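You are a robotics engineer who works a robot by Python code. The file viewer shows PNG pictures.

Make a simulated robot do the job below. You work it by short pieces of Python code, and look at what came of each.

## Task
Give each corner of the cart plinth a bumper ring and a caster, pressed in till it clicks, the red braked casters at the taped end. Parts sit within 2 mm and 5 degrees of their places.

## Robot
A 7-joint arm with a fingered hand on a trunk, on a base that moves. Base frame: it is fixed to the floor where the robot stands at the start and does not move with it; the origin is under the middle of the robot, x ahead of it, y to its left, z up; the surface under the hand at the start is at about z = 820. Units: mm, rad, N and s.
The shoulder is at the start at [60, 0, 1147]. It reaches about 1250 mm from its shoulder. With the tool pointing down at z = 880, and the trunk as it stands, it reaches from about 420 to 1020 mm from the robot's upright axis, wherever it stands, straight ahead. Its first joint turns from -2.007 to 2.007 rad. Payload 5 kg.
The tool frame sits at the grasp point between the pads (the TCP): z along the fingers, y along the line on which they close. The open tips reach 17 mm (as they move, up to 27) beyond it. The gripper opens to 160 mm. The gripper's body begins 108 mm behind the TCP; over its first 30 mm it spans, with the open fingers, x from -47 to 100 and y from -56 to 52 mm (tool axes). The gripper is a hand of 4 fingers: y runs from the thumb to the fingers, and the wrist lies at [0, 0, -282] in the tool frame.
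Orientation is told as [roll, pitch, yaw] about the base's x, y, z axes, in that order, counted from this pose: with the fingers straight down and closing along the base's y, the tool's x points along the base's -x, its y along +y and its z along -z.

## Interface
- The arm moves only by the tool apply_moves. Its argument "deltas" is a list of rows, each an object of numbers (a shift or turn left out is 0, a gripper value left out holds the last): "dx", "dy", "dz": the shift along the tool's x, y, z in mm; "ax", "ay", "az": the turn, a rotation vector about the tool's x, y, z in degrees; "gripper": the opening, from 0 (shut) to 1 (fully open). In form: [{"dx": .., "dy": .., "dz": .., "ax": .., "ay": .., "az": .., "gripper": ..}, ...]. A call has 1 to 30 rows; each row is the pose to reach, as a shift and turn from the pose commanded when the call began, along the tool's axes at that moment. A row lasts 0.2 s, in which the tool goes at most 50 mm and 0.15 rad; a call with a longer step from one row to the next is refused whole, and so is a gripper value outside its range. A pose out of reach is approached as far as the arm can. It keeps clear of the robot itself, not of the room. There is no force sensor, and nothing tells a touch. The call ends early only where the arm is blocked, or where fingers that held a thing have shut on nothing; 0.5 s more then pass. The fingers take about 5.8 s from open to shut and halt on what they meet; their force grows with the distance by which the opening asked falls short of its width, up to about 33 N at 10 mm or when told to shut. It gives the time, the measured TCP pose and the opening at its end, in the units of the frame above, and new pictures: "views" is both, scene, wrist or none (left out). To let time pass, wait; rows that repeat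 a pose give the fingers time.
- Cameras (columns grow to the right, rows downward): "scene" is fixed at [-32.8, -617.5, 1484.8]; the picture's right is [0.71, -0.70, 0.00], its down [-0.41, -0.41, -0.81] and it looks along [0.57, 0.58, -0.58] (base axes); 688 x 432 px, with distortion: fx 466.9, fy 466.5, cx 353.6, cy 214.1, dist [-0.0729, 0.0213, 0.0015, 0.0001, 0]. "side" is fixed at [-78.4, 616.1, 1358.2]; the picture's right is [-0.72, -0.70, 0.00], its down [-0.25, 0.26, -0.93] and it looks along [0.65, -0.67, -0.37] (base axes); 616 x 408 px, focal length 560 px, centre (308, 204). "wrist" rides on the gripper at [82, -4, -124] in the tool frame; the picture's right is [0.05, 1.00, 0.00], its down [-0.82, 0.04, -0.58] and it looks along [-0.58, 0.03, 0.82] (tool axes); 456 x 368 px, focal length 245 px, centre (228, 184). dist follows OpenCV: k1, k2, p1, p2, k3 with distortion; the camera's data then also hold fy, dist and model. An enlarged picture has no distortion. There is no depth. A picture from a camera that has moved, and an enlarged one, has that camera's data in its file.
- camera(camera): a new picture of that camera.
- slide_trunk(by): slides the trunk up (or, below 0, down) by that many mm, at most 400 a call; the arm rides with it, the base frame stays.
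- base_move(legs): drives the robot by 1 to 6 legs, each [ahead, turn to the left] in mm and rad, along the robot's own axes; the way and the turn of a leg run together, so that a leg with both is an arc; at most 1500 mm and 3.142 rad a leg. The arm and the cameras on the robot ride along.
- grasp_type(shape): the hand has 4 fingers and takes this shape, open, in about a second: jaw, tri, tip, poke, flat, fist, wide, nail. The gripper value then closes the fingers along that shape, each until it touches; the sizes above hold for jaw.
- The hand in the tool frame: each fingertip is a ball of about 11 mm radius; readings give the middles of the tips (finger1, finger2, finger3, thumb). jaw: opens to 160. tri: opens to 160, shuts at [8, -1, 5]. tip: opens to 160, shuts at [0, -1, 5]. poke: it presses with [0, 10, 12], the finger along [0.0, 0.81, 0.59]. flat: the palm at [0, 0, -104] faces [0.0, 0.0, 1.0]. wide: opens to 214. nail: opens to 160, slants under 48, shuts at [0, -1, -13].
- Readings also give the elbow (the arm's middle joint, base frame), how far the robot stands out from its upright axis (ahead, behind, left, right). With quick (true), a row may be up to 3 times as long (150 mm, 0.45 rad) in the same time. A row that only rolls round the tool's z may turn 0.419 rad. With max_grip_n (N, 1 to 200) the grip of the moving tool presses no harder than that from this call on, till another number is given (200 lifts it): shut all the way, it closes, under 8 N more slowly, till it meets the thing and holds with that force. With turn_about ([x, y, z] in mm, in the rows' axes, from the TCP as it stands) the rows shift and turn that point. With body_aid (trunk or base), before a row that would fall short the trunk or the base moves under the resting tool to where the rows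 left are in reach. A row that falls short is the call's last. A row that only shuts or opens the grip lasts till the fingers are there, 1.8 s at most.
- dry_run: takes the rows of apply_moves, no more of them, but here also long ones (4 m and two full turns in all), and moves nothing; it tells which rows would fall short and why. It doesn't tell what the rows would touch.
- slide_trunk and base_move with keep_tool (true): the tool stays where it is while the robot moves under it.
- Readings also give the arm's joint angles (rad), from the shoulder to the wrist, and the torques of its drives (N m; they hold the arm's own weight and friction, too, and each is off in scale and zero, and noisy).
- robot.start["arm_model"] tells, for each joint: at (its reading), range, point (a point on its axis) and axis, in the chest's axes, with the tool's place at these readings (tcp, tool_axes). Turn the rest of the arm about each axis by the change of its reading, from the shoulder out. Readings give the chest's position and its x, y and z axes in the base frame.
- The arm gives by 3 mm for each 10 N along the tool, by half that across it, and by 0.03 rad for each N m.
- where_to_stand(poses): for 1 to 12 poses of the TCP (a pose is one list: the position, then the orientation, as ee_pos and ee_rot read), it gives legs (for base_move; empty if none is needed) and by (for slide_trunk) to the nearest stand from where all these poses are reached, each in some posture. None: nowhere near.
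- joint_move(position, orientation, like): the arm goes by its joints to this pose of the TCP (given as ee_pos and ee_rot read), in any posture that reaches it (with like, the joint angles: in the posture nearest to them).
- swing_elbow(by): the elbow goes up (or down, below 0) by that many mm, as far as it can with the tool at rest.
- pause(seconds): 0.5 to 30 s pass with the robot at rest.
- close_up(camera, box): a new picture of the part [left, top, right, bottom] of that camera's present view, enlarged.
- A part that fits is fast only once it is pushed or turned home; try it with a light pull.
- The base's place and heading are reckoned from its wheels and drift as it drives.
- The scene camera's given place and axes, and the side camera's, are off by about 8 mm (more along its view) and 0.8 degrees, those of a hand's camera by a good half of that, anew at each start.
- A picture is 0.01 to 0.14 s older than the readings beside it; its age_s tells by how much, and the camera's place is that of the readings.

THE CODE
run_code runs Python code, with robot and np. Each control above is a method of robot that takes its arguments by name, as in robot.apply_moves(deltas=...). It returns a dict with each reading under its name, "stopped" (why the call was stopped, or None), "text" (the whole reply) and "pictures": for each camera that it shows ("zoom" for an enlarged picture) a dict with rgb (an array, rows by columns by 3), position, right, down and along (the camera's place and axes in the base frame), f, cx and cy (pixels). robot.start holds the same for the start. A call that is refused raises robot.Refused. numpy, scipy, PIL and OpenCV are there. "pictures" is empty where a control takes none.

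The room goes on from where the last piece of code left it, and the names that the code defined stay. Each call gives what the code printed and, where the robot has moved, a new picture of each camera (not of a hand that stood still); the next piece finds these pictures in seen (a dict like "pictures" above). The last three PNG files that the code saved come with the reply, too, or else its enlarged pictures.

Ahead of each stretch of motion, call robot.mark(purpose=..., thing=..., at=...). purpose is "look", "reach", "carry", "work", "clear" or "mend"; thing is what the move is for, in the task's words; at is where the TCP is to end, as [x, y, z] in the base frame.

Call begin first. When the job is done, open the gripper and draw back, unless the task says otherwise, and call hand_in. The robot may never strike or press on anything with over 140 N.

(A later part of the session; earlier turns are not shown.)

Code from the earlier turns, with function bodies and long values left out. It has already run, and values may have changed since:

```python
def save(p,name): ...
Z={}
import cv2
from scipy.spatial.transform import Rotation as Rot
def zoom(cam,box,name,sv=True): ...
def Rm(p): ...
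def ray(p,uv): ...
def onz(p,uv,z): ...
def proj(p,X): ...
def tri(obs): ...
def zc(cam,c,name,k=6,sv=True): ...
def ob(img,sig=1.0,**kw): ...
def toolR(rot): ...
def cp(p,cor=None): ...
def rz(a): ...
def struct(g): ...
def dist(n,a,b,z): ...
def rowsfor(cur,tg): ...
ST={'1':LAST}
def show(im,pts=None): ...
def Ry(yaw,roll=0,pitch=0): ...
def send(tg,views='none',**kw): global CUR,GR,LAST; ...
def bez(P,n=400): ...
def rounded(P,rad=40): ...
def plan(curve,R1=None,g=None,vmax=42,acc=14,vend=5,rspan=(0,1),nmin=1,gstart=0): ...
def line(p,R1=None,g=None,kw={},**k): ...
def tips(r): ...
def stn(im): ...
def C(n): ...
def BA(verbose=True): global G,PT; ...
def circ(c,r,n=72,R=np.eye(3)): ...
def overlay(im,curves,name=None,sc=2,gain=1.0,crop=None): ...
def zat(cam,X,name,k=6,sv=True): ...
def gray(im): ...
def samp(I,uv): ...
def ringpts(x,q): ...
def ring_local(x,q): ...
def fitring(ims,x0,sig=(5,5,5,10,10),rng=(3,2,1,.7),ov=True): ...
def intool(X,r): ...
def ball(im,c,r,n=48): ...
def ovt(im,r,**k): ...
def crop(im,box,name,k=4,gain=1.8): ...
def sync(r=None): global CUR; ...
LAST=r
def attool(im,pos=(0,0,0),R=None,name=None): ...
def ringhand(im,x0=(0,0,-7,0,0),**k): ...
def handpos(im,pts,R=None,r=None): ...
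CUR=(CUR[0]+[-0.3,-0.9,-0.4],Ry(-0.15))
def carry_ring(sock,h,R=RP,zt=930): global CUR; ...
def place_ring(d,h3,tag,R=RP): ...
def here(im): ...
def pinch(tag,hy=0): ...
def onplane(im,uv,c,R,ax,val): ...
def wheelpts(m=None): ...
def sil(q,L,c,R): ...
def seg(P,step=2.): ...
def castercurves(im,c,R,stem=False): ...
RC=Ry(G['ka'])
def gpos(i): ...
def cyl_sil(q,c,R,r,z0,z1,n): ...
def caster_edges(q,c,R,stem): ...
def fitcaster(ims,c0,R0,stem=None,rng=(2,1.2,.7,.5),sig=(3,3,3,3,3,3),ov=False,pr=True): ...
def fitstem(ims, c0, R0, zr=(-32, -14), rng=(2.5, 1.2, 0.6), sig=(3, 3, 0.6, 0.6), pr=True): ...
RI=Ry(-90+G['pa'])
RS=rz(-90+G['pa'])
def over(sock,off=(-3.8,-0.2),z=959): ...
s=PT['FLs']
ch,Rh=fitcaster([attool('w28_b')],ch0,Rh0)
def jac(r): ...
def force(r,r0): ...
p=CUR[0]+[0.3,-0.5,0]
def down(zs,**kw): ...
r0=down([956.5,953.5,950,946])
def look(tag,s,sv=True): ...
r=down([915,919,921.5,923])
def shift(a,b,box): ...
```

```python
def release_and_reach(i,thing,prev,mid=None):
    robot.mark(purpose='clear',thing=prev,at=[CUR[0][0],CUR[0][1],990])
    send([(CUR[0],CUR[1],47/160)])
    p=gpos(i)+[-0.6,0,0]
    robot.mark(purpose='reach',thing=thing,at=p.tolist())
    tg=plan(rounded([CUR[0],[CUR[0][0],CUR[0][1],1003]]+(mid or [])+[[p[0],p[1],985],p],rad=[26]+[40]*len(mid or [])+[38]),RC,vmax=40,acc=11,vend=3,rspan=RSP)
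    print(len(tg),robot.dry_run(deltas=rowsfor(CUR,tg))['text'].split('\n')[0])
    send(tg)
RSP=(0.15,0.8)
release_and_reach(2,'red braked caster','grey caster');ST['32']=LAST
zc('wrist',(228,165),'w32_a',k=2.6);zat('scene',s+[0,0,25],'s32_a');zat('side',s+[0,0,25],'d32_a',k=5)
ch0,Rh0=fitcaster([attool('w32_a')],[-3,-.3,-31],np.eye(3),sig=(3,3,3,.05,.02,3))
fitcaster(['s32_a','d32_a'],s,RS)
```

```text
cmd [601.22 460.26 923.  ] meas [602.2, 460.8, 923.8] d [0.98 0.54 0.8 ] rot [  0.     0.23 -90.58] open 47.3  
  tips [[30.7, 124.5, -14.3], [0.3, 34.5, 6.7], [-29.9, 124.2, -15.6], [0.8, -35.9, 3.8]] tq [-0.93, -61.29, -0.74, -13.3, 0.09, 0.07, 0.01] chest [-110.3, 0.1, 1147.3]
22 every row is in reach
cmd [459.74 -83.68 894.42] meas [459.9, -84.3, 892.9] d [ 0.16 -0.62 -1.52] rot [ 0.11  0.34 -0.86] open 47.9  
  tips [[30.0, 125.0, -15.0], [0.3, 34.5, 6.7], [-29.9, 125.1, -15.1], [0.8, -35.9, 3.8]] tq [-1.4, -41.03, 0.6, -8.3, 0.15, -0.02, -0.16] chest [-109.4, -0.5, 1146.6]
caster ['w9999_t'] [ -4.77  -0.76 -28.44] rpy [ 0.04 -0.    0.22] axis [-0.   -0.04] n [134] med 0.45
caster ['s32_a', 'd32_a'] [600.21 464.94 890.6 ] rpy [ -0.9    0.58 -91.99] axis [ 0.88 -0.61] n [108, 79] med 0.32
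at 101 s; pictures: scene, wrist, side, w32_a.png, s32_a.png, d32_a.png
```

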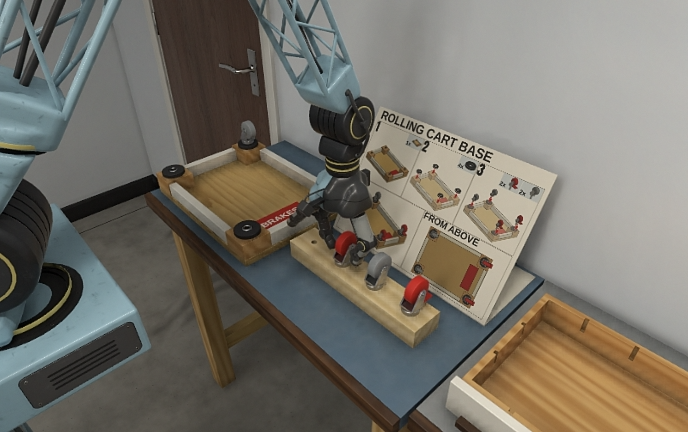

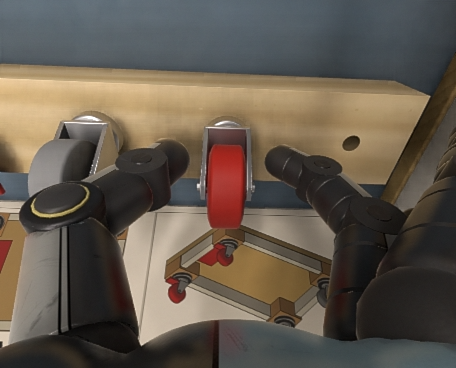

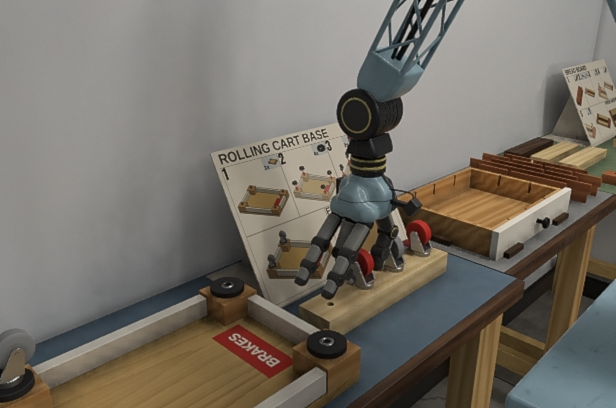

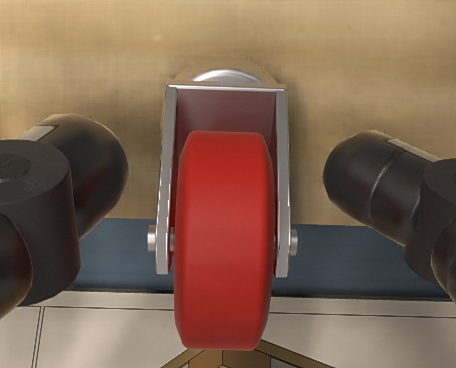

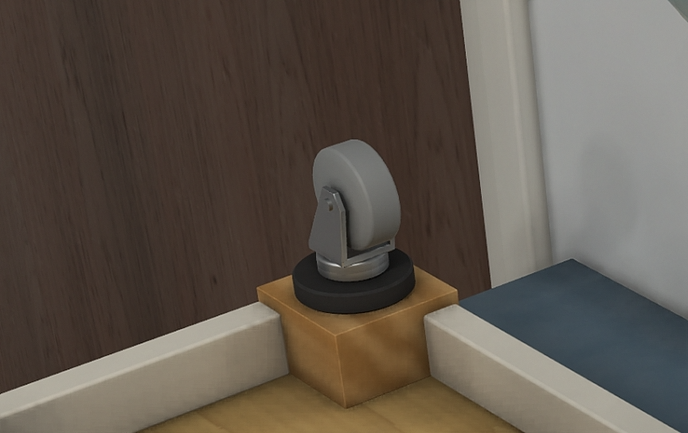

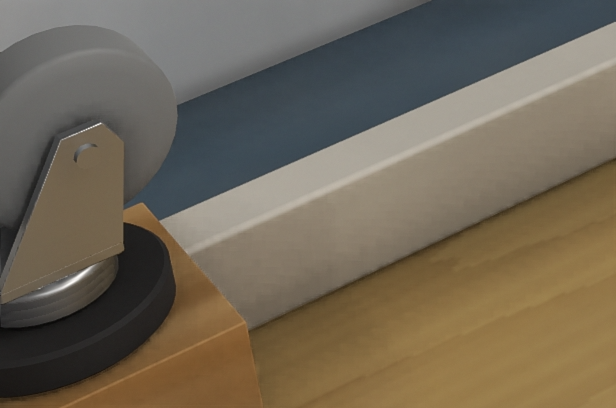

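```python
def grip_and_carry(sock,thing,off,tag,mid=None,rspan=(0.15,0.93)):
    global ch,Rh,s
    send([(CUR[0],CUR[1],0)],max_grip_n=15)
    assert 24<LAST['opening']<31
    p=over(sock,off,958.5);s=PT[sock]
    robot.mark(purpose='carry',thing=thing,at=p.tolist())
    first=[(CUR[0]+[0,0,d],CUR[1],None) for d in(4,12,24,39)];a=first[-1][0]
    cv_=rounded([a,[a[0],a[1],984]]+(mid or [])+[[p[0],p[1],982],p],rad=[30]+[50]*len(mid or [])+[22])
    tg=first+plan(cv_,RI,vmax=40,acc=16,vend=3,rspan=rspan)
    print(len(tg),robot.dry_run(deltas=rowsfor(CUR,tg))['text'].split('\n')[0])
    worst=1e9
    for t in tg:
        for v in([-44,110,18],[-44,110,-10],[0,110,18],[-60,0,-150],[-50,55,-110],[-50,-56,-110],[-46,0,24]):
            X=t[0]+t[1]@v;worst=min(worst,max(X[1]-53,(X[2]-(828+(X[0]-553)*1.673))*0.513))
    print('sheet clearance',worst);assert worst>8
    send(tg);ST[tag]=LAST
    zc('wrist',(228,165),'w%s_a'%tag,k=2.6);zat('scene',s+[0,0,25],'s%s_a'%tag);zat('side',s+[0,0,25],'d%s_a'%tag,k=5)
    ch,Rh=fitcaster([attool('w%s_a'%tag)],ch0,Rh0,sig=(3,3,3,.05,.02,3))
grip_and_carry('FRs','red braked caster',(-3.0,-0.8),'33',mid=[[490,135,984]],rspan=(0.14,0.8))
cs,Rs=fitstem(['s33_a','d33_a'],s+[0,0,37.5],RS,zr=(-29,-13));print('tip - socket',cs-33*Rs[:,2]-s)
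```

```text
cmd [459.74 -83.68 894.42] meas [460.1, -84.1, 892.8] d [ 0.36 -0.42 -1.62] rot [ 0.11  0.34 -0.86] open 27.3  
  tips [[30.3, 113.7, -6.4], [0.3, 21.9, 5.2], [-30.9, 113.6, -5.7], [0.5, -24.1, 2.5]] tq [-1.02, -40.34, 1.11, -9.18, 0.23, 0.19, -0.11] chest [-109.4, -0.4, 1146.6]
23 every row is in reach
sheet clearance 12.9513905706238
cmd [597.04 111.36 958.5 ] meas [597.6, 112.3, 957.5] d [ 0.56  0.94 -1.  ] rot [ -0.06   0.06 -90.53] open 27.3  
  tips [[30.3, 98.3, 3.9], [0.3, 21.9, 5.2], [-29.8, 97.7, 4.2], [0.5, -24.1, 2.5]] tq [-2.72, -51.2, -0.91, -11.63, 0.02, -0.02, 0.01] chest [-109.2, -0.2, 1146.6]
caster ['w9999_t'] [ -3.29  -0.52 -29.35] rpy [ 0.07 -0.   -0.31] axis [-0.   -0.07] n [149] med 0.77
stem ['s33_a', 'd33_a'] mid [596.79 115.19 906.57] axis [ 0.2  -0.65] dr 0.05 n [60, 60] med 0.2
tip - socket [0.47 0.95 4.5 ]
at 107 s; pictures: scene, wrist, side, w33_a.png, s33_a.png, d33_a.png
```

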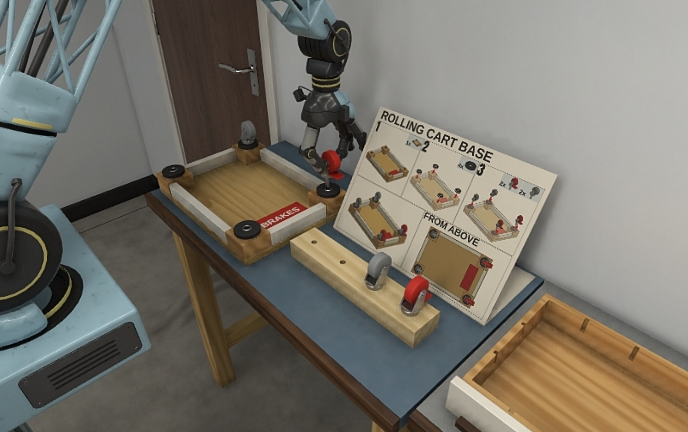

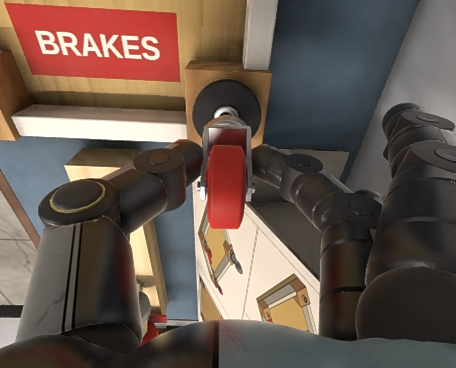

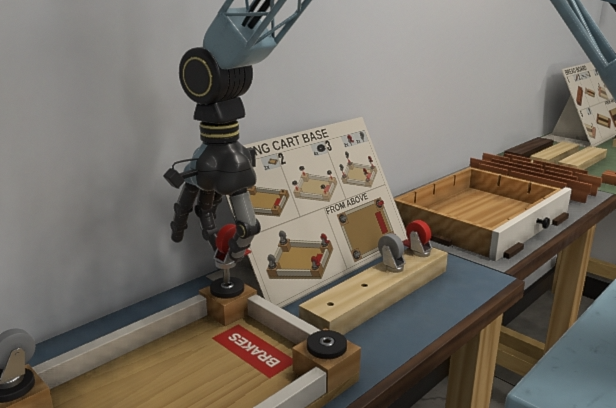

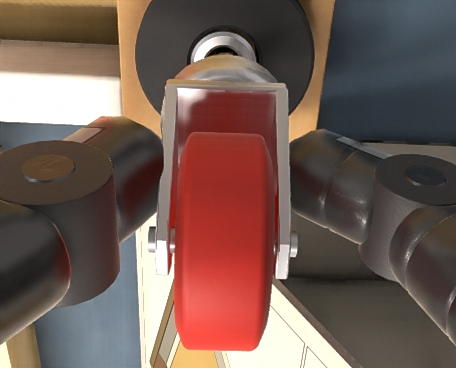

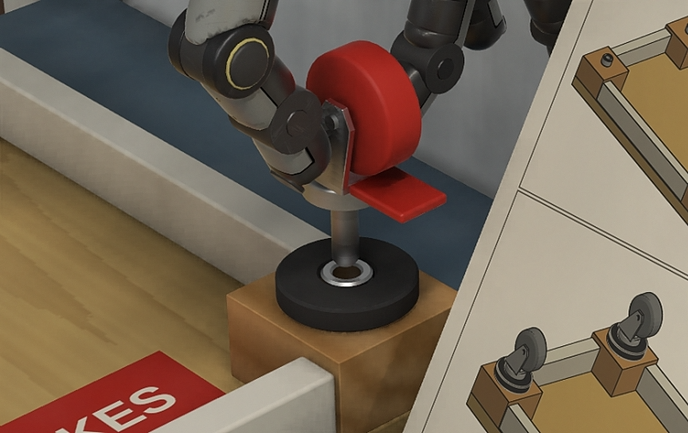

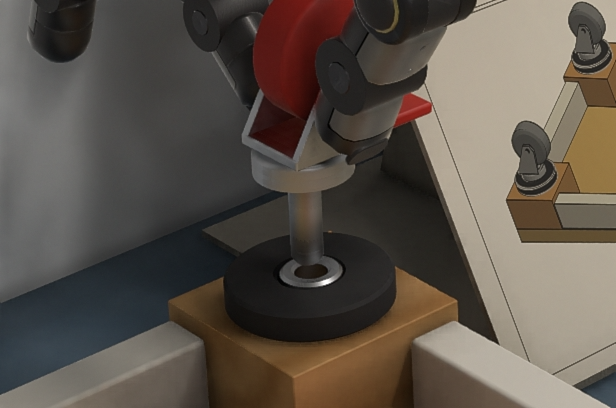

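```python
def insert(d,thing,tag):
    global p,r0
    p=CUR[0]+[d[0],d[1],0]
    robot.mark(purpose='work',thing=thing,at=[p[0],p[1],921])
    r0=down([956,953,949.5,945.5])
    assert r0['ee_pos'][2]-945.5<2.5 and not r0['stopped']
    r=down([939,933,928,924,921,918.5,916,913.5,911.5],max_grip_n=200);print('F',force(r,r0))
    look(tag,s)
insert([-0.5,-0.8],'red braked caster','34')
fitcaster(['s34_a','d34_a'],s+[0,0,1],RS,sig=(.05,.05,5,.1,.1,3))
```

```text
cmd [596.54 110.56 945.5 ] meas [596.4, 111.3, 946.1] d [-0.14  0.74  0.6 ] rot [  0.06   0.06 -90.53] open 27.3  
  tips [[30.3, 98.3, 3.9], [0.3, 21.9, 5.2], [-29.8, 97.7, 4.2], [0.5, -24.1, 2.5]] tq [-1.88, -50.26, -0.68, -12.09, 0.18, 0.12, -0.06] chest [-109.4, -0.2, 1146.6]
cmd [596.54 110.56 911.5 ] meas [596.3, 111.0, 918.9] d [-0.24  0.44  7.4 ] rot [  0.34   0.06 -90.41] open 27.7  
  tips [[30.2, 94.8, 3.6], [0.3, 21.9, 5.2], [-30.3, 94.8, 3.4], [0.4, -23.4, 2.6]] tq [-0.7, -34.05, -1.78, -8.62, -0.06, -0.92, -0.21] chest [-111.9, -0.2, 1146.1]
F [-4.52  0.66 22.31]
caster ['w9999_t'] [ -2.97   0.41 -28.18] rpy [ 0.55 -0.48  0.48] axis [-0.48 -0.55] n [138] med 0.5
caster ['s34_a', 'd34_a'] [596.28 114.33 890.4 ] rpy [ -0.01   0.03 -91.52] axis [ 0.01 -0.03] n [89, 67] med 0.51
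at 111 s; pictures: scene, wrist, side, w34_a.png, s34_a.png, d34_a.png
```

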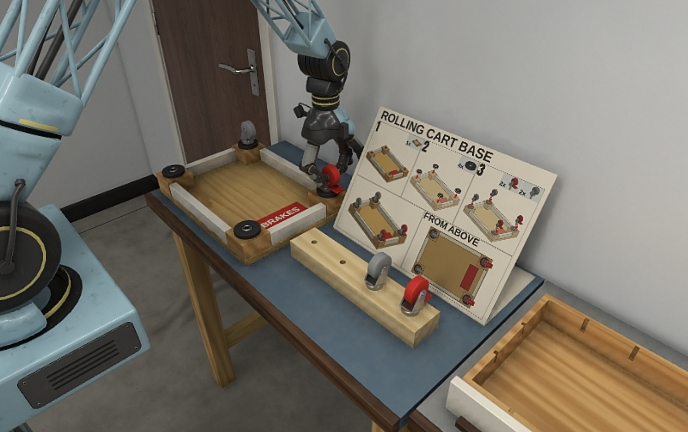

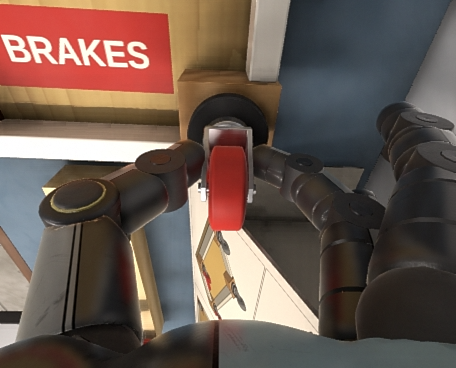

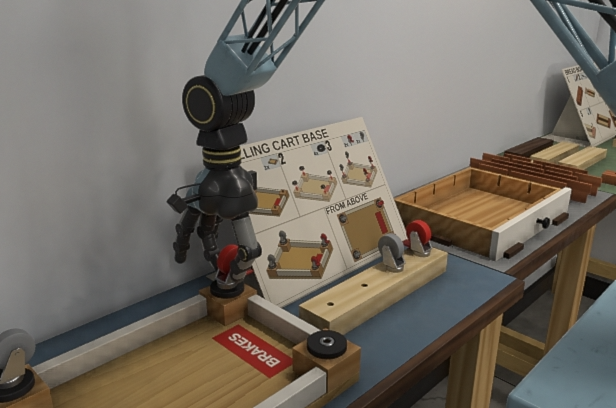

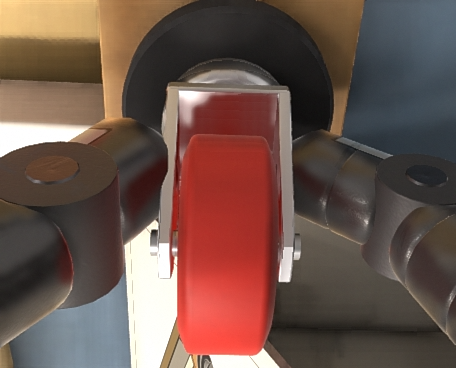

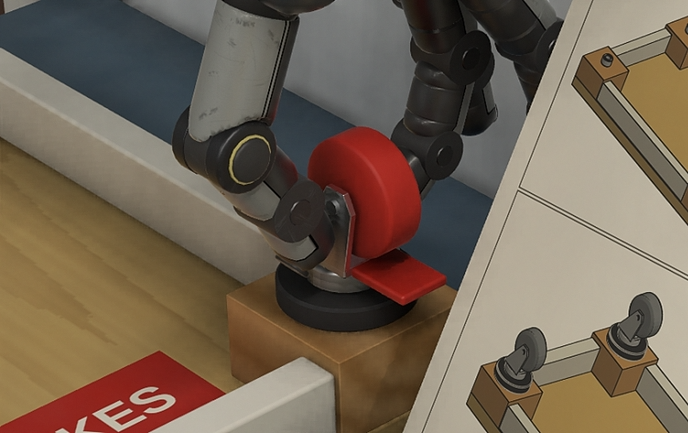

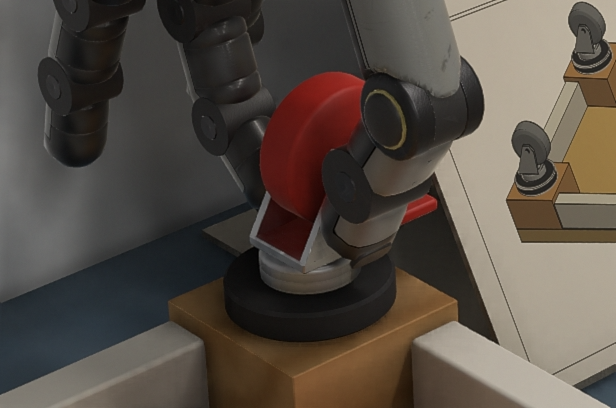

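```python
r=down([915,919,921.5,923]);print('F',force(r,r0))
look('35',s);fitcaster(['s35_a','d35_a'],s+[0,0,1],RS,sig=(.05,.05,5,.1,.1,3))
print('wheel',shift('s34_a','s35_a',(355,190,450,300)),'block',shift('d33_a','d35_a',(160,345,470,400)))
```

```text
cmd [596.54 110.56 923.  ] meas [595.9, 112.4, 920.7] d [-0.64  1.84 -2.3 ] rot [  0.17   0.   -90.41] open 27.1  
  tips [[30.2, 94.8, 3.6], [0.3, 21.9, 5.2], [-30.3, 94.8, 3.4], [0.4, -23.4, 2.6]] tq [0.17, -57.22, -2.25, -13.33, -0.41, 0.23, -0.08] chest [-109.6, -0.2, 1145.9]
F [ 0.18  3.12 -7.89]
caster ['w9999_t'] [ -3.5    0.17 -28.02] rpy [ 0.32 -0.53  0.26] axis [-0.53 -0.33] n [143] med 0.58
caster ['s35_a', 'd35_a'] [596.29 114.37 890.27] rpy [ -0.04  -0.03 -91.29] axis [0.04 0.03] n [89, 68] med 0.49
wheel (array([-0.02, -0.07]), 0.998) block (array([0.61, 1.27]), 0.977)
at 112 s; pictures: scene, wrist, side, w35_a.png, s35_a.png, d35_a.png
```

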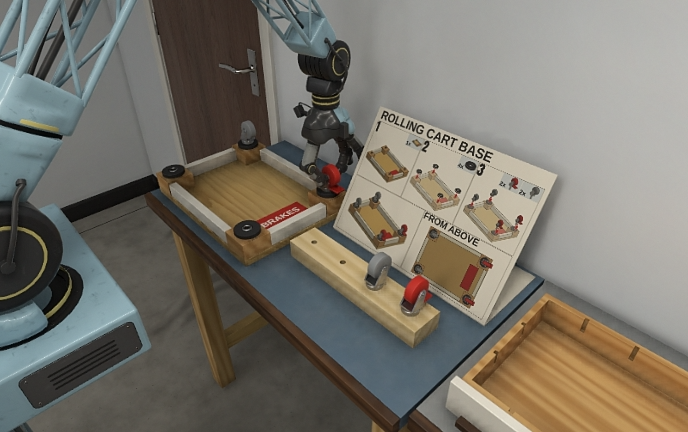

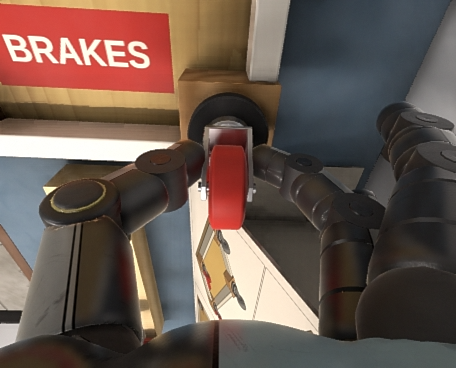

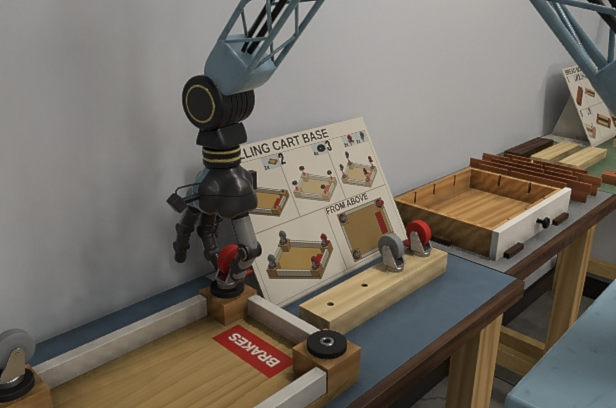

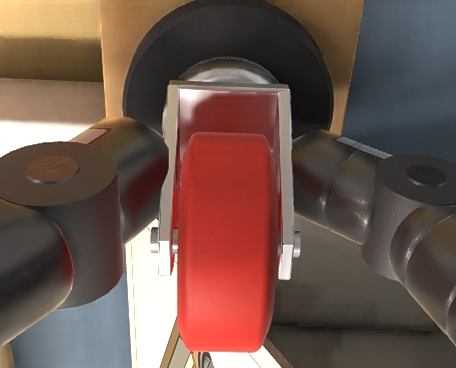

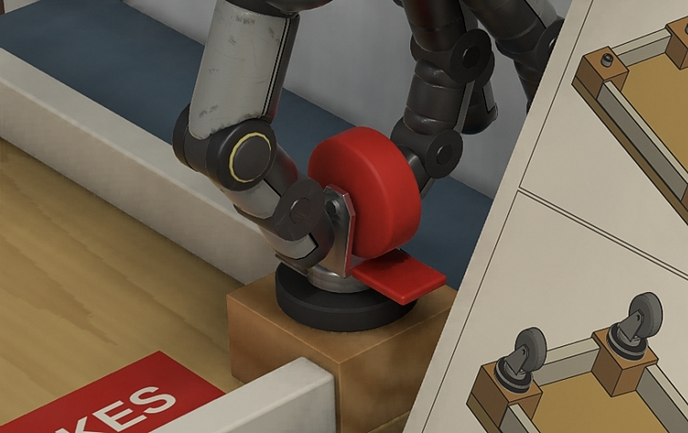

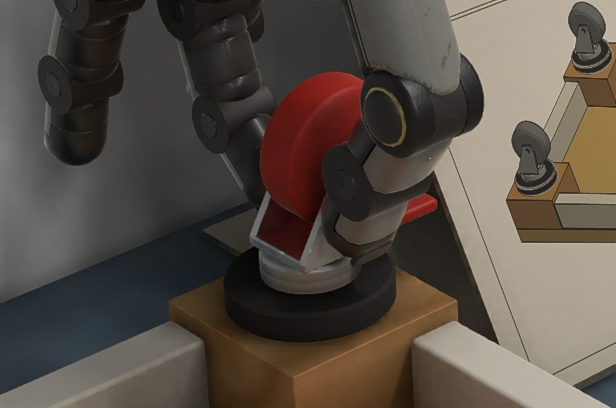

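```python
def clearance(tg):
    worst=1e9
    for t in tg:
        for v in([-44,137,-5],[-44,110,18],[0,137,-5],[44,137,-5],[-60,0,-150],[-50,55,-110],[-50,-56,-110],[-15,-45,18]):
            X=t[0]+t[1]@v;worst=min(worst,max(X[1]-53,(X[2]-(828+(X[0]-553)*1.673))*0.513))
    return worst
RSP=(0.17,0.72);mid=[[505,105,1000]];pp=gpos(3)
tg=plan(rounded([CUR[0],[CUR[0][0],CUR[0][1],1003]]+mid+[[pp[0],pp[1],985],pp],rad=[26,40,38]),RC,vmax=40,acc=11,vend=3,rspan=RSP)
print(clearance(tg));assert clearance(tg)>10
release_and_reach(3,'grey caster','red braked caster',mid);ST['36']=LAST
zc('wrist',(228,165),'w36_a',k=2.6);zat('scene',s+[0,0,25],'s36_a');zat('side',s+[0,0,25],'d36_a',k=5)
ch0,Rh0=fitcaster([attool('w36_a')],[-3,-.3,-31],np.eye(3),sig=(3,3,3,.05,.02,3))
fitcaster(['s36_a','d36_a'],s,RS)
```

```text
11.70351729353186
cmd [596.54 110.56 923.  ] meas [596.7, 110.6, 922.4] d [ 0.16  0.04 -0.6 ] rot [  0.06   0.   -90.53] open 49.0  
  tips [[29.1, 123.9, -14.1], [-0.5, 33.4, 6.5], [-30.3, 121.9, -13.4], [0.7, -36.2, 5.1]] tq [-1.65, -49.95, -0.19, -11.46, 0.07, 0.0, -0.17] chest [-110.0, -0.4, 1146.2]
24 every row is in reach
cmd [ 458.49 -173.67  894.42] meas [459.0, -173.2, 894.9] d [0.51 0.47 0.48] rot [-0.06  0.29 -0.57] open 49.0  
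  tips [[29.5, 123.5, -15.7], [-0.5, 33.4, 6.5], [-29.7, 122.0, -12.3], [0.7, -36.2, 5.1]] tq [-1.5, -40.82, 0.48, -7.99, 0.19, 0.11, -0.05] chest [-111.2, 0.1, 1147.3]
caster ['w9999_t'] [ -4.44  -0.38 -29.35] rpy [ 0.34 -0.    0.19] axis [-0.   -0.34] n [144] med 0.4
caster ['s36_a', 'd36_a'] [596.45 115.06 890.63] rpy [  0.2    0.83 -90.85] axis [-0.21 -0.83] n [111, 118] med 0.46
at 119 s; pictures: scene, wrist, side, w36_a.png, s36_a.png, d36_a.png
```

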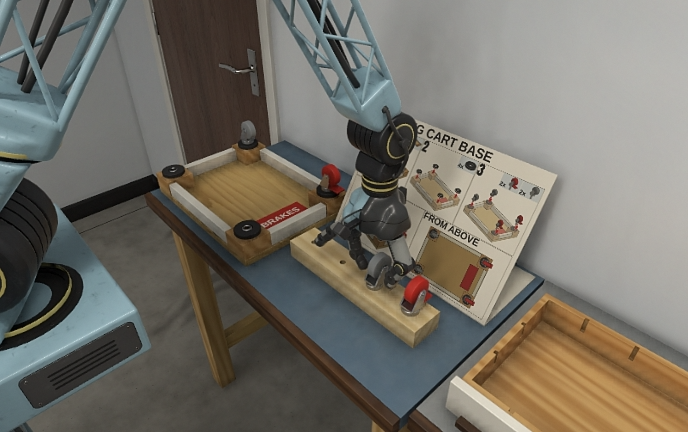

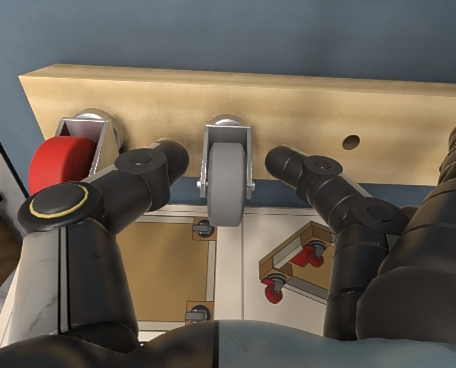

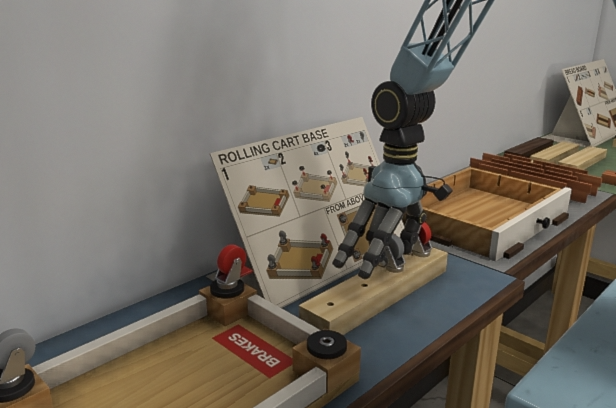

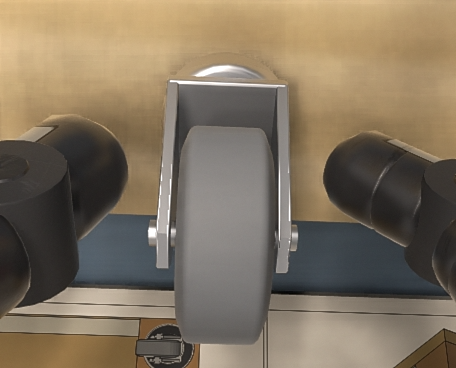

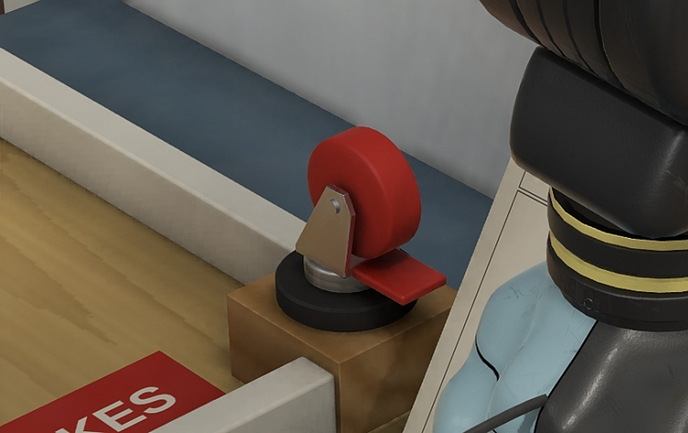

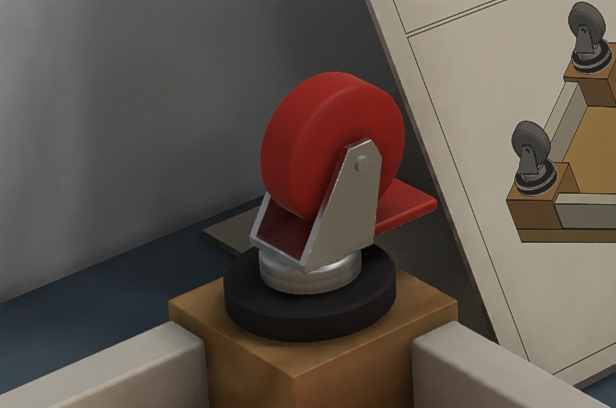

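```python
grip_and_carry('NLs','grey caster',(-4.0,-0.5),'37')
cs,Rs=fitstem(['s37_a'],s+[0,0,37],RS,zr=(-29,-16));print('tip - socket',cs-33*Rs[:,2]-s)
zc('wrist',(228,135),'w37_b',k=1.9);show('w37_b');show('w28_a')
save(Z['s37_a'],'s37_a.png');save(Z['w37_a'],'w37_a.png')
```

```text
cmd [ 458.49 -173.67  894.42] meas [460.1, -173.2, 894.3] d [ 1.61  0.47 -0.12] rot [-0.06  0.29 -0.57] open 26.1  
  tips [[30.1, 110.0, -3.8], [-0.7, 22.2, 6.2], [-29.5, 107.6, -1.3], [0.1, -24.8, 4.0]] tq [-0.72, -42.34, 1.36, -9.13, 0.18, 0.03, -0.09] chest [-111.0, -0.0, 1147.3]
24 every row is in reach
sheet clearance 65.45316019278465
cmd [371.62 463.5  958.5 ] meas [370.5, 465.1, 960.5] d [-1.12  1.6   2.  ] rot [  0.11   0.   -90.41] open 26.1  
  tips [[29.9, 94.5, 5.4], [-0.7, 22.2, 6.2], [-30.1, 94.2, 5.2], [0.1, -24.8, 4.0]] tq [-0.53, -47.26, 0.08, -11.78, 0.16, 0.0, -0.1] chest [-111.2, 0.3, 1147.3]
caster ['w9999_t'] [ -4.07  -0.22 -29.35] rpy [ 0.32 -0.    0.17] axis [-0.   -0.32] n [140] med 0.51
stem ['s37_a'] mid [370.57 467.71 904.57] axis [ 0.11 -0.04] dr 0.01 n [60] med 0.24
tip - socket [-0.62  0.21  4.  ]
w37_b {'NLs': [229.5, 153.1], 'NLpp': [315.8, 66.0], 'NLmp': [149.7, 57.8], 'NLmm': [156.9, 208.1], 'NLpm': [294.3, 213.5]}
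w28_a {'FLs': [227.0, 153.2], 'FLpp': [313.6, 66.3], 'FLmp': [147.1, 57.6], 'FLmm': [154.4, 208.2], 'FLpm': [292.1, 213.9]}
at 126 s; pictures: scene, wrist, side, w37_b.png, s37_a.png, w37_a.png
```

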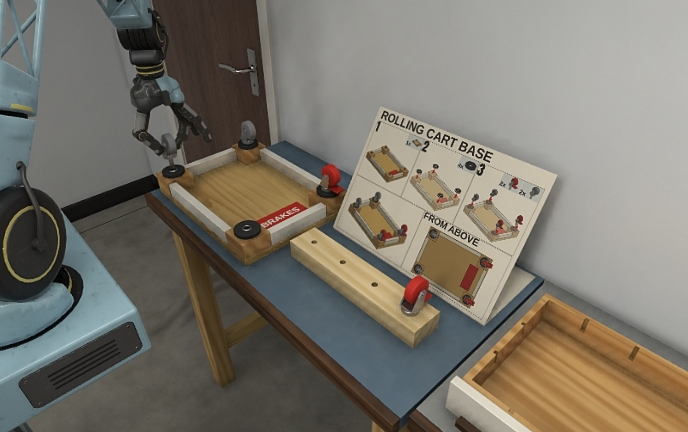

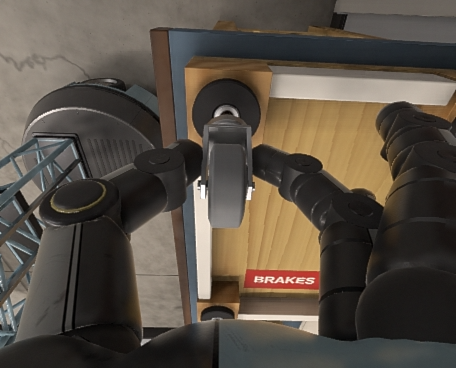

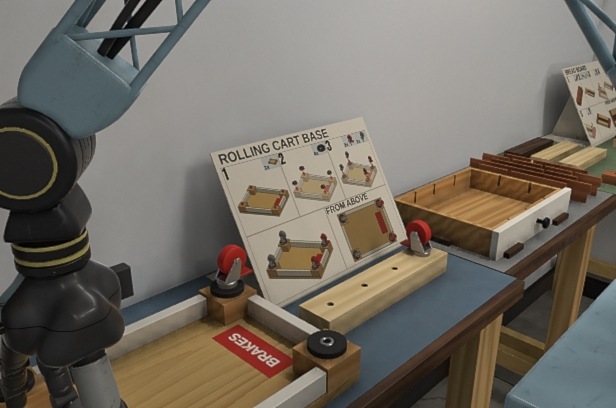

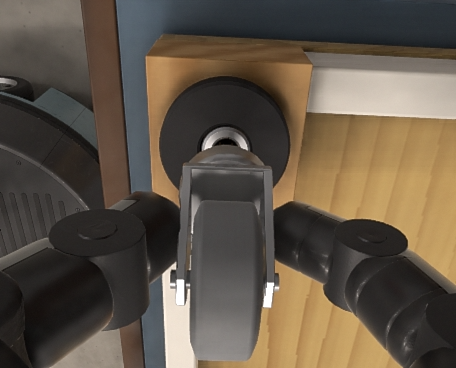

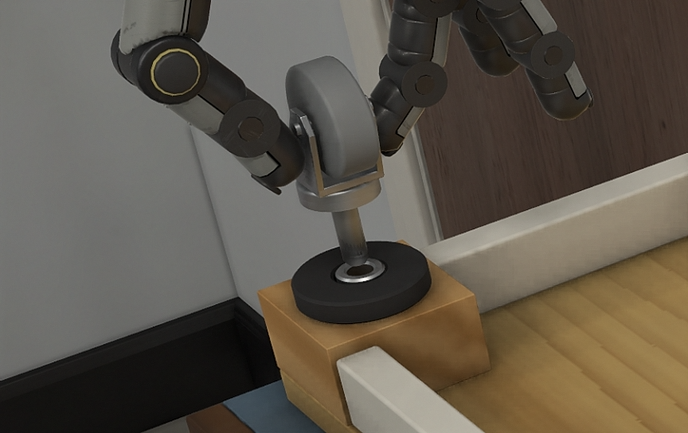

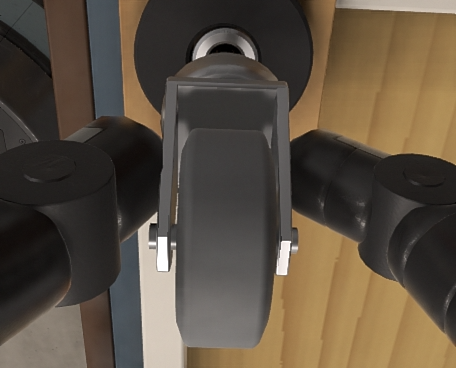

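```python
insert([0.6,0.0],'grey caster','38')
fitcaster(['s38_a'],s+[0,0,1],RS,sig=(.05,.05,5,.1,.1,3))
```

```text
cmd [372.22 463.5  945.5 ] meas [371.7, 464.1, 946.1] d [-0.52  0.6   0.6 ] rot [  0.     0.   -90.41] open 26.1  
  tips [[29.9, 94.5, 5.4], [-0.7, 22.2, 6.2], [-30.1, 94.2, 5.2], [0.1, -24.8, 4.0]] tq [-2.26, -48.89, 0.58, -11.41, 0.03, 0.09, -0.06] chest [-110.8, 0.5, 1147.3]
cmd [372.22 463.5  911.5 ] meas [371.8, 463.4, 919.6] d [-0.42 -0.1   8.1 ] rot [  0.23   0.4  -90.41] open 26.1  
  tips [[30.1, 95.8, 3.7], [0.0, 22.2, 5.1], [-29.9, 95.1, 4.5], [-0.4, -24.3, 2.5]] tq [-0.87, -32.78, -1.39, -8.35, -0.07, -0.56, -0.07] chest [-111.7, -1.4, 1147.6]
F [-3.18 -1.52 21.52]
caster ['w9999_t'] [ -3.76   0.04 -28.12] rpy [ 0.4  -0.68  0.04] axis [-0.68 -0.4 ] n [151] med 0.59
caster ['s38_a'] [371.15 467.51 890.36] rpy [  0.06  -0.   -92.82] axis [-0.06  0.01] n [89] med 0.27
at 129 s; pictures: scene, wrist, side, w38_a.png, s38_a.png, d38_a.png
```

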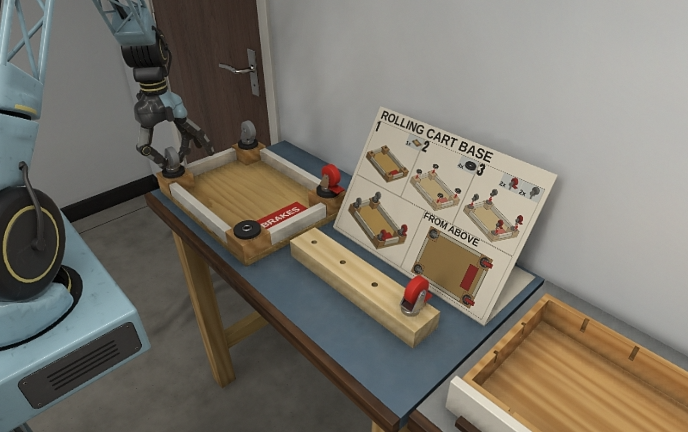

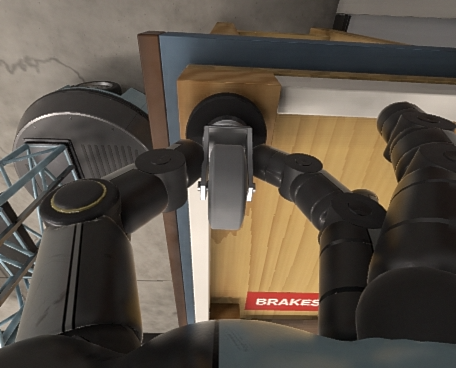

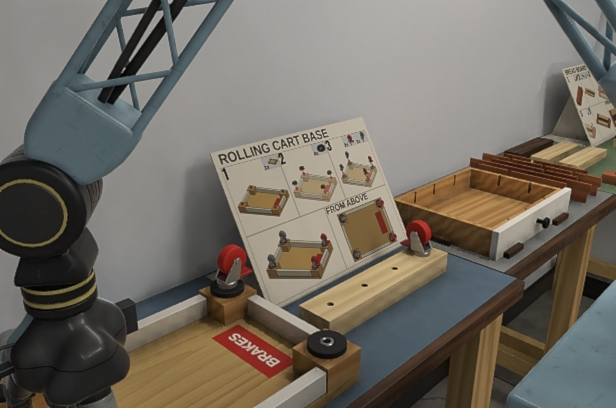

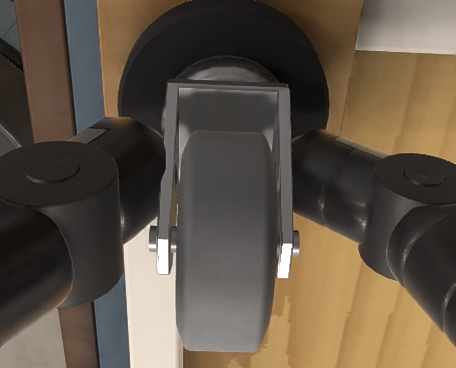

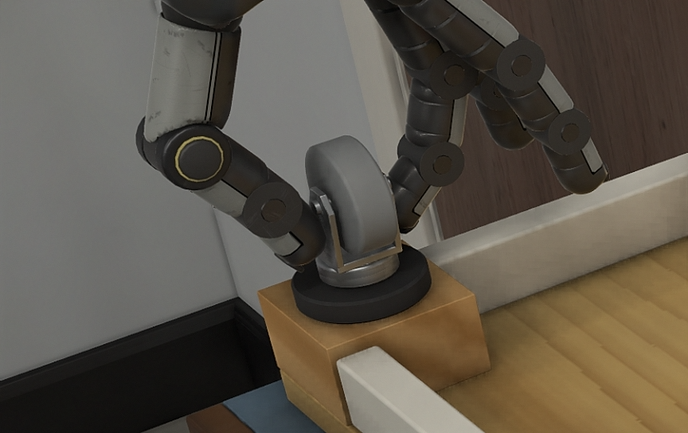

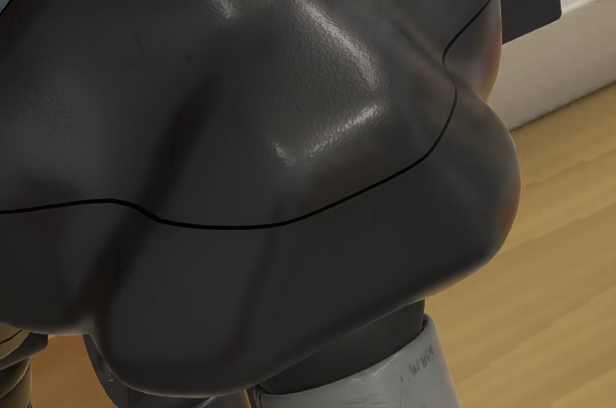

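```python
r=down([915,919,921.5,923]);print('F',force(r,r0))
look('39',s,sv=False);fitcaster(['s39_a'],s+[0,0,1],RS,sig=(.05,.05,5,.1,.1,3));save(Z['s39_a'],'s39_a.png')
print('wheel',shift('s38_a','s39_a',(300,128,385,185)),'block',shift('s37_a','s39_a',(250,325,500,420)))
```

```text
cmd [372.22 463.5  923.  ] meas [371.5, 463.5, 921.1] d [-0.72 -0.   -1.9 ] rot [  0.11   0.06 -90.41] open 25.9  
  tips [[30.1, 95.8, 3.7], [0.5, 21.9, 5.4], [-29.9, 95.1, 4.5], [0.8, -24.8, 3.1]] tq [-0.18, -53.89, -1.27, -13.06, -0.14, 0.11, -0.16] chest [-110.3, 0.3, 1147.2]
F [-1.54  1.52 -6.53]
caster ['w9999_t'] [ -1.86   0.24 -29.27] rpy [ 0.69 -3.27 -0.03] axis [-3.27 -0.69] n [144] med 0.45
caster ['s39_a'] [371.15 467.51 890.33] rpy [  0.05  -0.01 -92.73] axis [-0.05  0.01] n [87] med 0.26
wheel (array([ 0.01, -0.03]), 0.999) block (array([0.04, 0.05]), 0.999)
at 130 s; pictures: scene, wrist, side, s39_a.png
```

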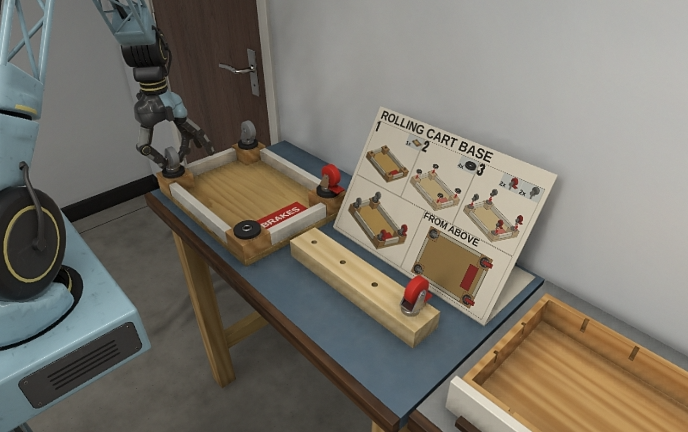

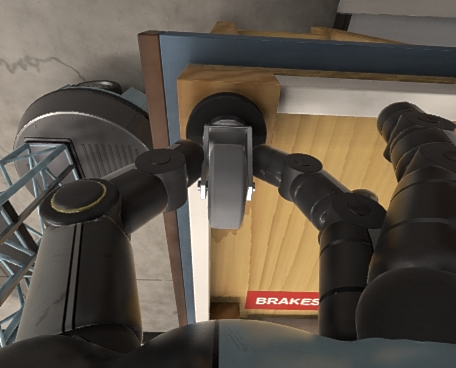

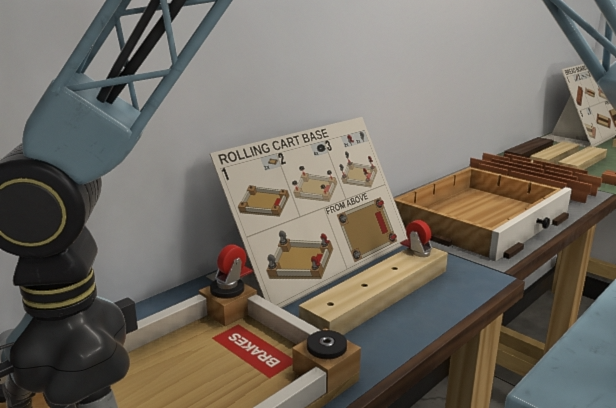

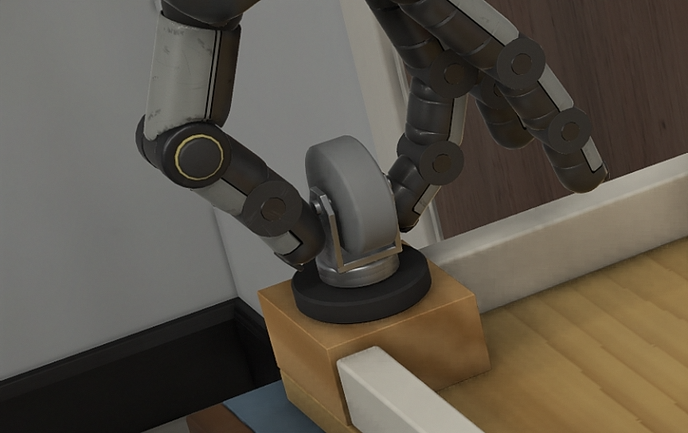

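```python
RSP=(0.12,0.82)
release_and_reach(4,'red braked caster','grey caster');ST['40']=LAST
zc('wrist',(228,165),'w40_a',k=2.6);zat('scene',s+[0,0,25],'s40_a')
ch0,Rh0=fitcaster([attool('w40_a')],[-3,-.3,-31],np.eye(3),sig=(3,3,3,.05,.02,3))
fitcaster(['s40_a'],s,RS,sig=(.05,.05,5,.1,.1,3))
pp=over('NRs');print(robot.dry_run(deltas=rowsfor(CUR,[(CUR[0]+[0,0,90],RC),(pp+[0,0,24],RI),(pp-[0,0,50],RI)]))['text'])
```

```text
cmd [372.22 463.5  923.  ] meas [372.6, 463.3, 923.8] d [ 0.38 -0.2   0.8 ] rot [  0.11   0.17 -90.41] open 48.8  
  tips [[29.7, 123.1, -14.5], [0.5, 33.5, 5.9], [-29.9, 124.4, -14.1], [0.3, -37.2, 3.7]] tq [-1.97, -47.12, 0.43, -11.58, 0.05, -0.01, -0.15] chest [-110.4, -0.1, 1147.5]
26 every row is in reach
cmd [ 457.24 -263.67  894.42] meas [458.2, -265.1, 895.0] d [ 0.96 -1.43  0.58] rot [ 0.06  0.06 -0.69] open 48.8  
  tips [[29.8, 123.1, -12.8], [0.5, 33.5, 5.9], [-29.5, 123.5, -14.2], [0.3, -37.2, 3.7]] tq [-1.41, -45.18, 0.94, -9.82, 0.08, 0.17, 0.0] chest [-110.2, -0.4, 1146.8]
caster ['w9999_t'] [ -3.79   0.02 -29.59] rpy [ 0.02 -0.    0.06] axis [-0.   -0.02] n [145] med 0.55
caster ['s40_a'] [370.17 467.51 890.49] rpy [ -0.6    0.01 -90.98] axis [ 0.6  -0.02] n [105] med 0.45
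every row is in reach
fingertips at the last pose, as now bent (base frame): [[490.0, 142.0, 923.0], [401.0, 113.0, 904.0], [491.0, 82.0, 924.0], [330.0, 114.0, 906.0]]
at 137 s; pictures: scene, wrist, side, w40_a.png, s40_a.png
```

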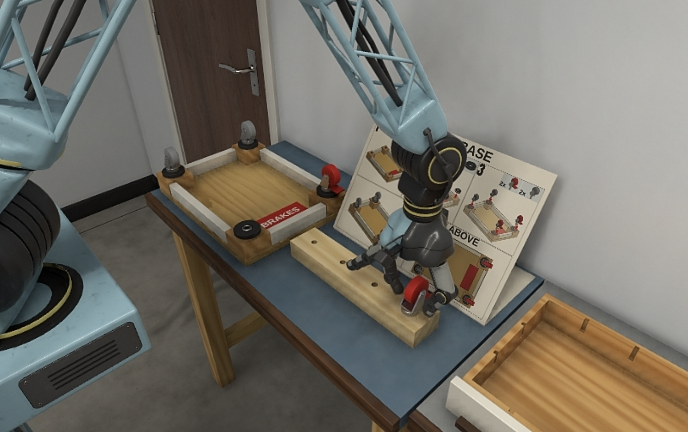

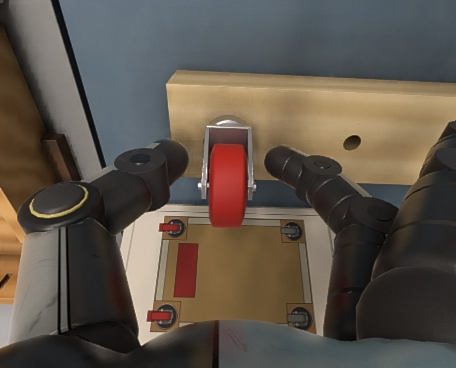

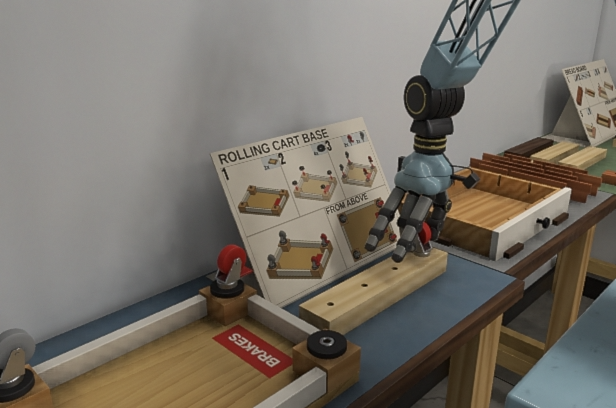

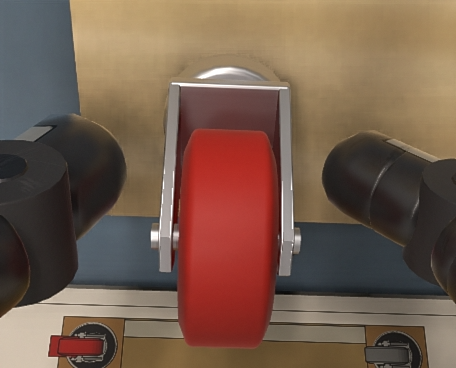

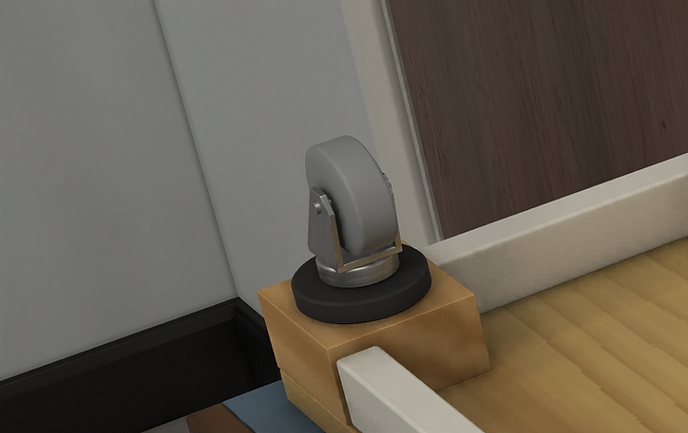

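```python
grip_and_carry('NRs','red braked caster',(-3.6,0.0),'41')
cs,Rs=fitstem(['s41_a','d41_a'],s+[0,0,37],RS,zr=(-29,-16));print('tip - socket',cs-33*Rs[:,2]-s)
```

```text
cmd [ 457.24 -263.67  894.42] meas [458.3, -265.0, 894.6] d [ 1.06 -1.33  0.18] rot [ 0.06 -0.06 -0.69] open 27.9  
  tips [[30.0, 111.1, -4.1], [-0.4, 22.1, 6.0], [-30.9, 111.4, -5.9], [-0.3, -25.4, 2.6]] tq [-1.3, -44.92, 0.83, -9.98, 0.17, 0.1, -0.23] chest [-110.0, -0.5, 1146.8]
21 every row is in reach
sheet clearance 66.52679791868324
cmd [366.63 113.72 958.5 ] meas [367.7, 114.8, 957.9] d [ 1.07  1.08 -0.6 ] rot [  0.     0.29 -90.58] open 26.3  
  tips [[30.6, 95.8, 4.4], [-0.4, 22.1, 6.0], [-29.8, 99.1, 2.8], [-0.2, -25.2, 4.4]] tq [-1.18, -31.0, -0.68, -9.59, 0.32, -0.02, -0.05] chest [-110.0, -0.3, 1146.8]
caster ['w9999_t'] [ -3.91  -0.09 -29.84] rpy [ 0.57  0.   -0.02] axis [-0.   -0.57] n [154] med 0.69
stem ['s41_a', 'd41_a'] mid [366.77 118.42 904.57] axis [-0.22  0.18] dr 0.08 n [51, 60] med 0.18
tip - socket [0.13 1.07 4.  ]
at 144 s; pictures: scene, wrist, side, w41_a.png, s41_a.png, d41_a.png
```

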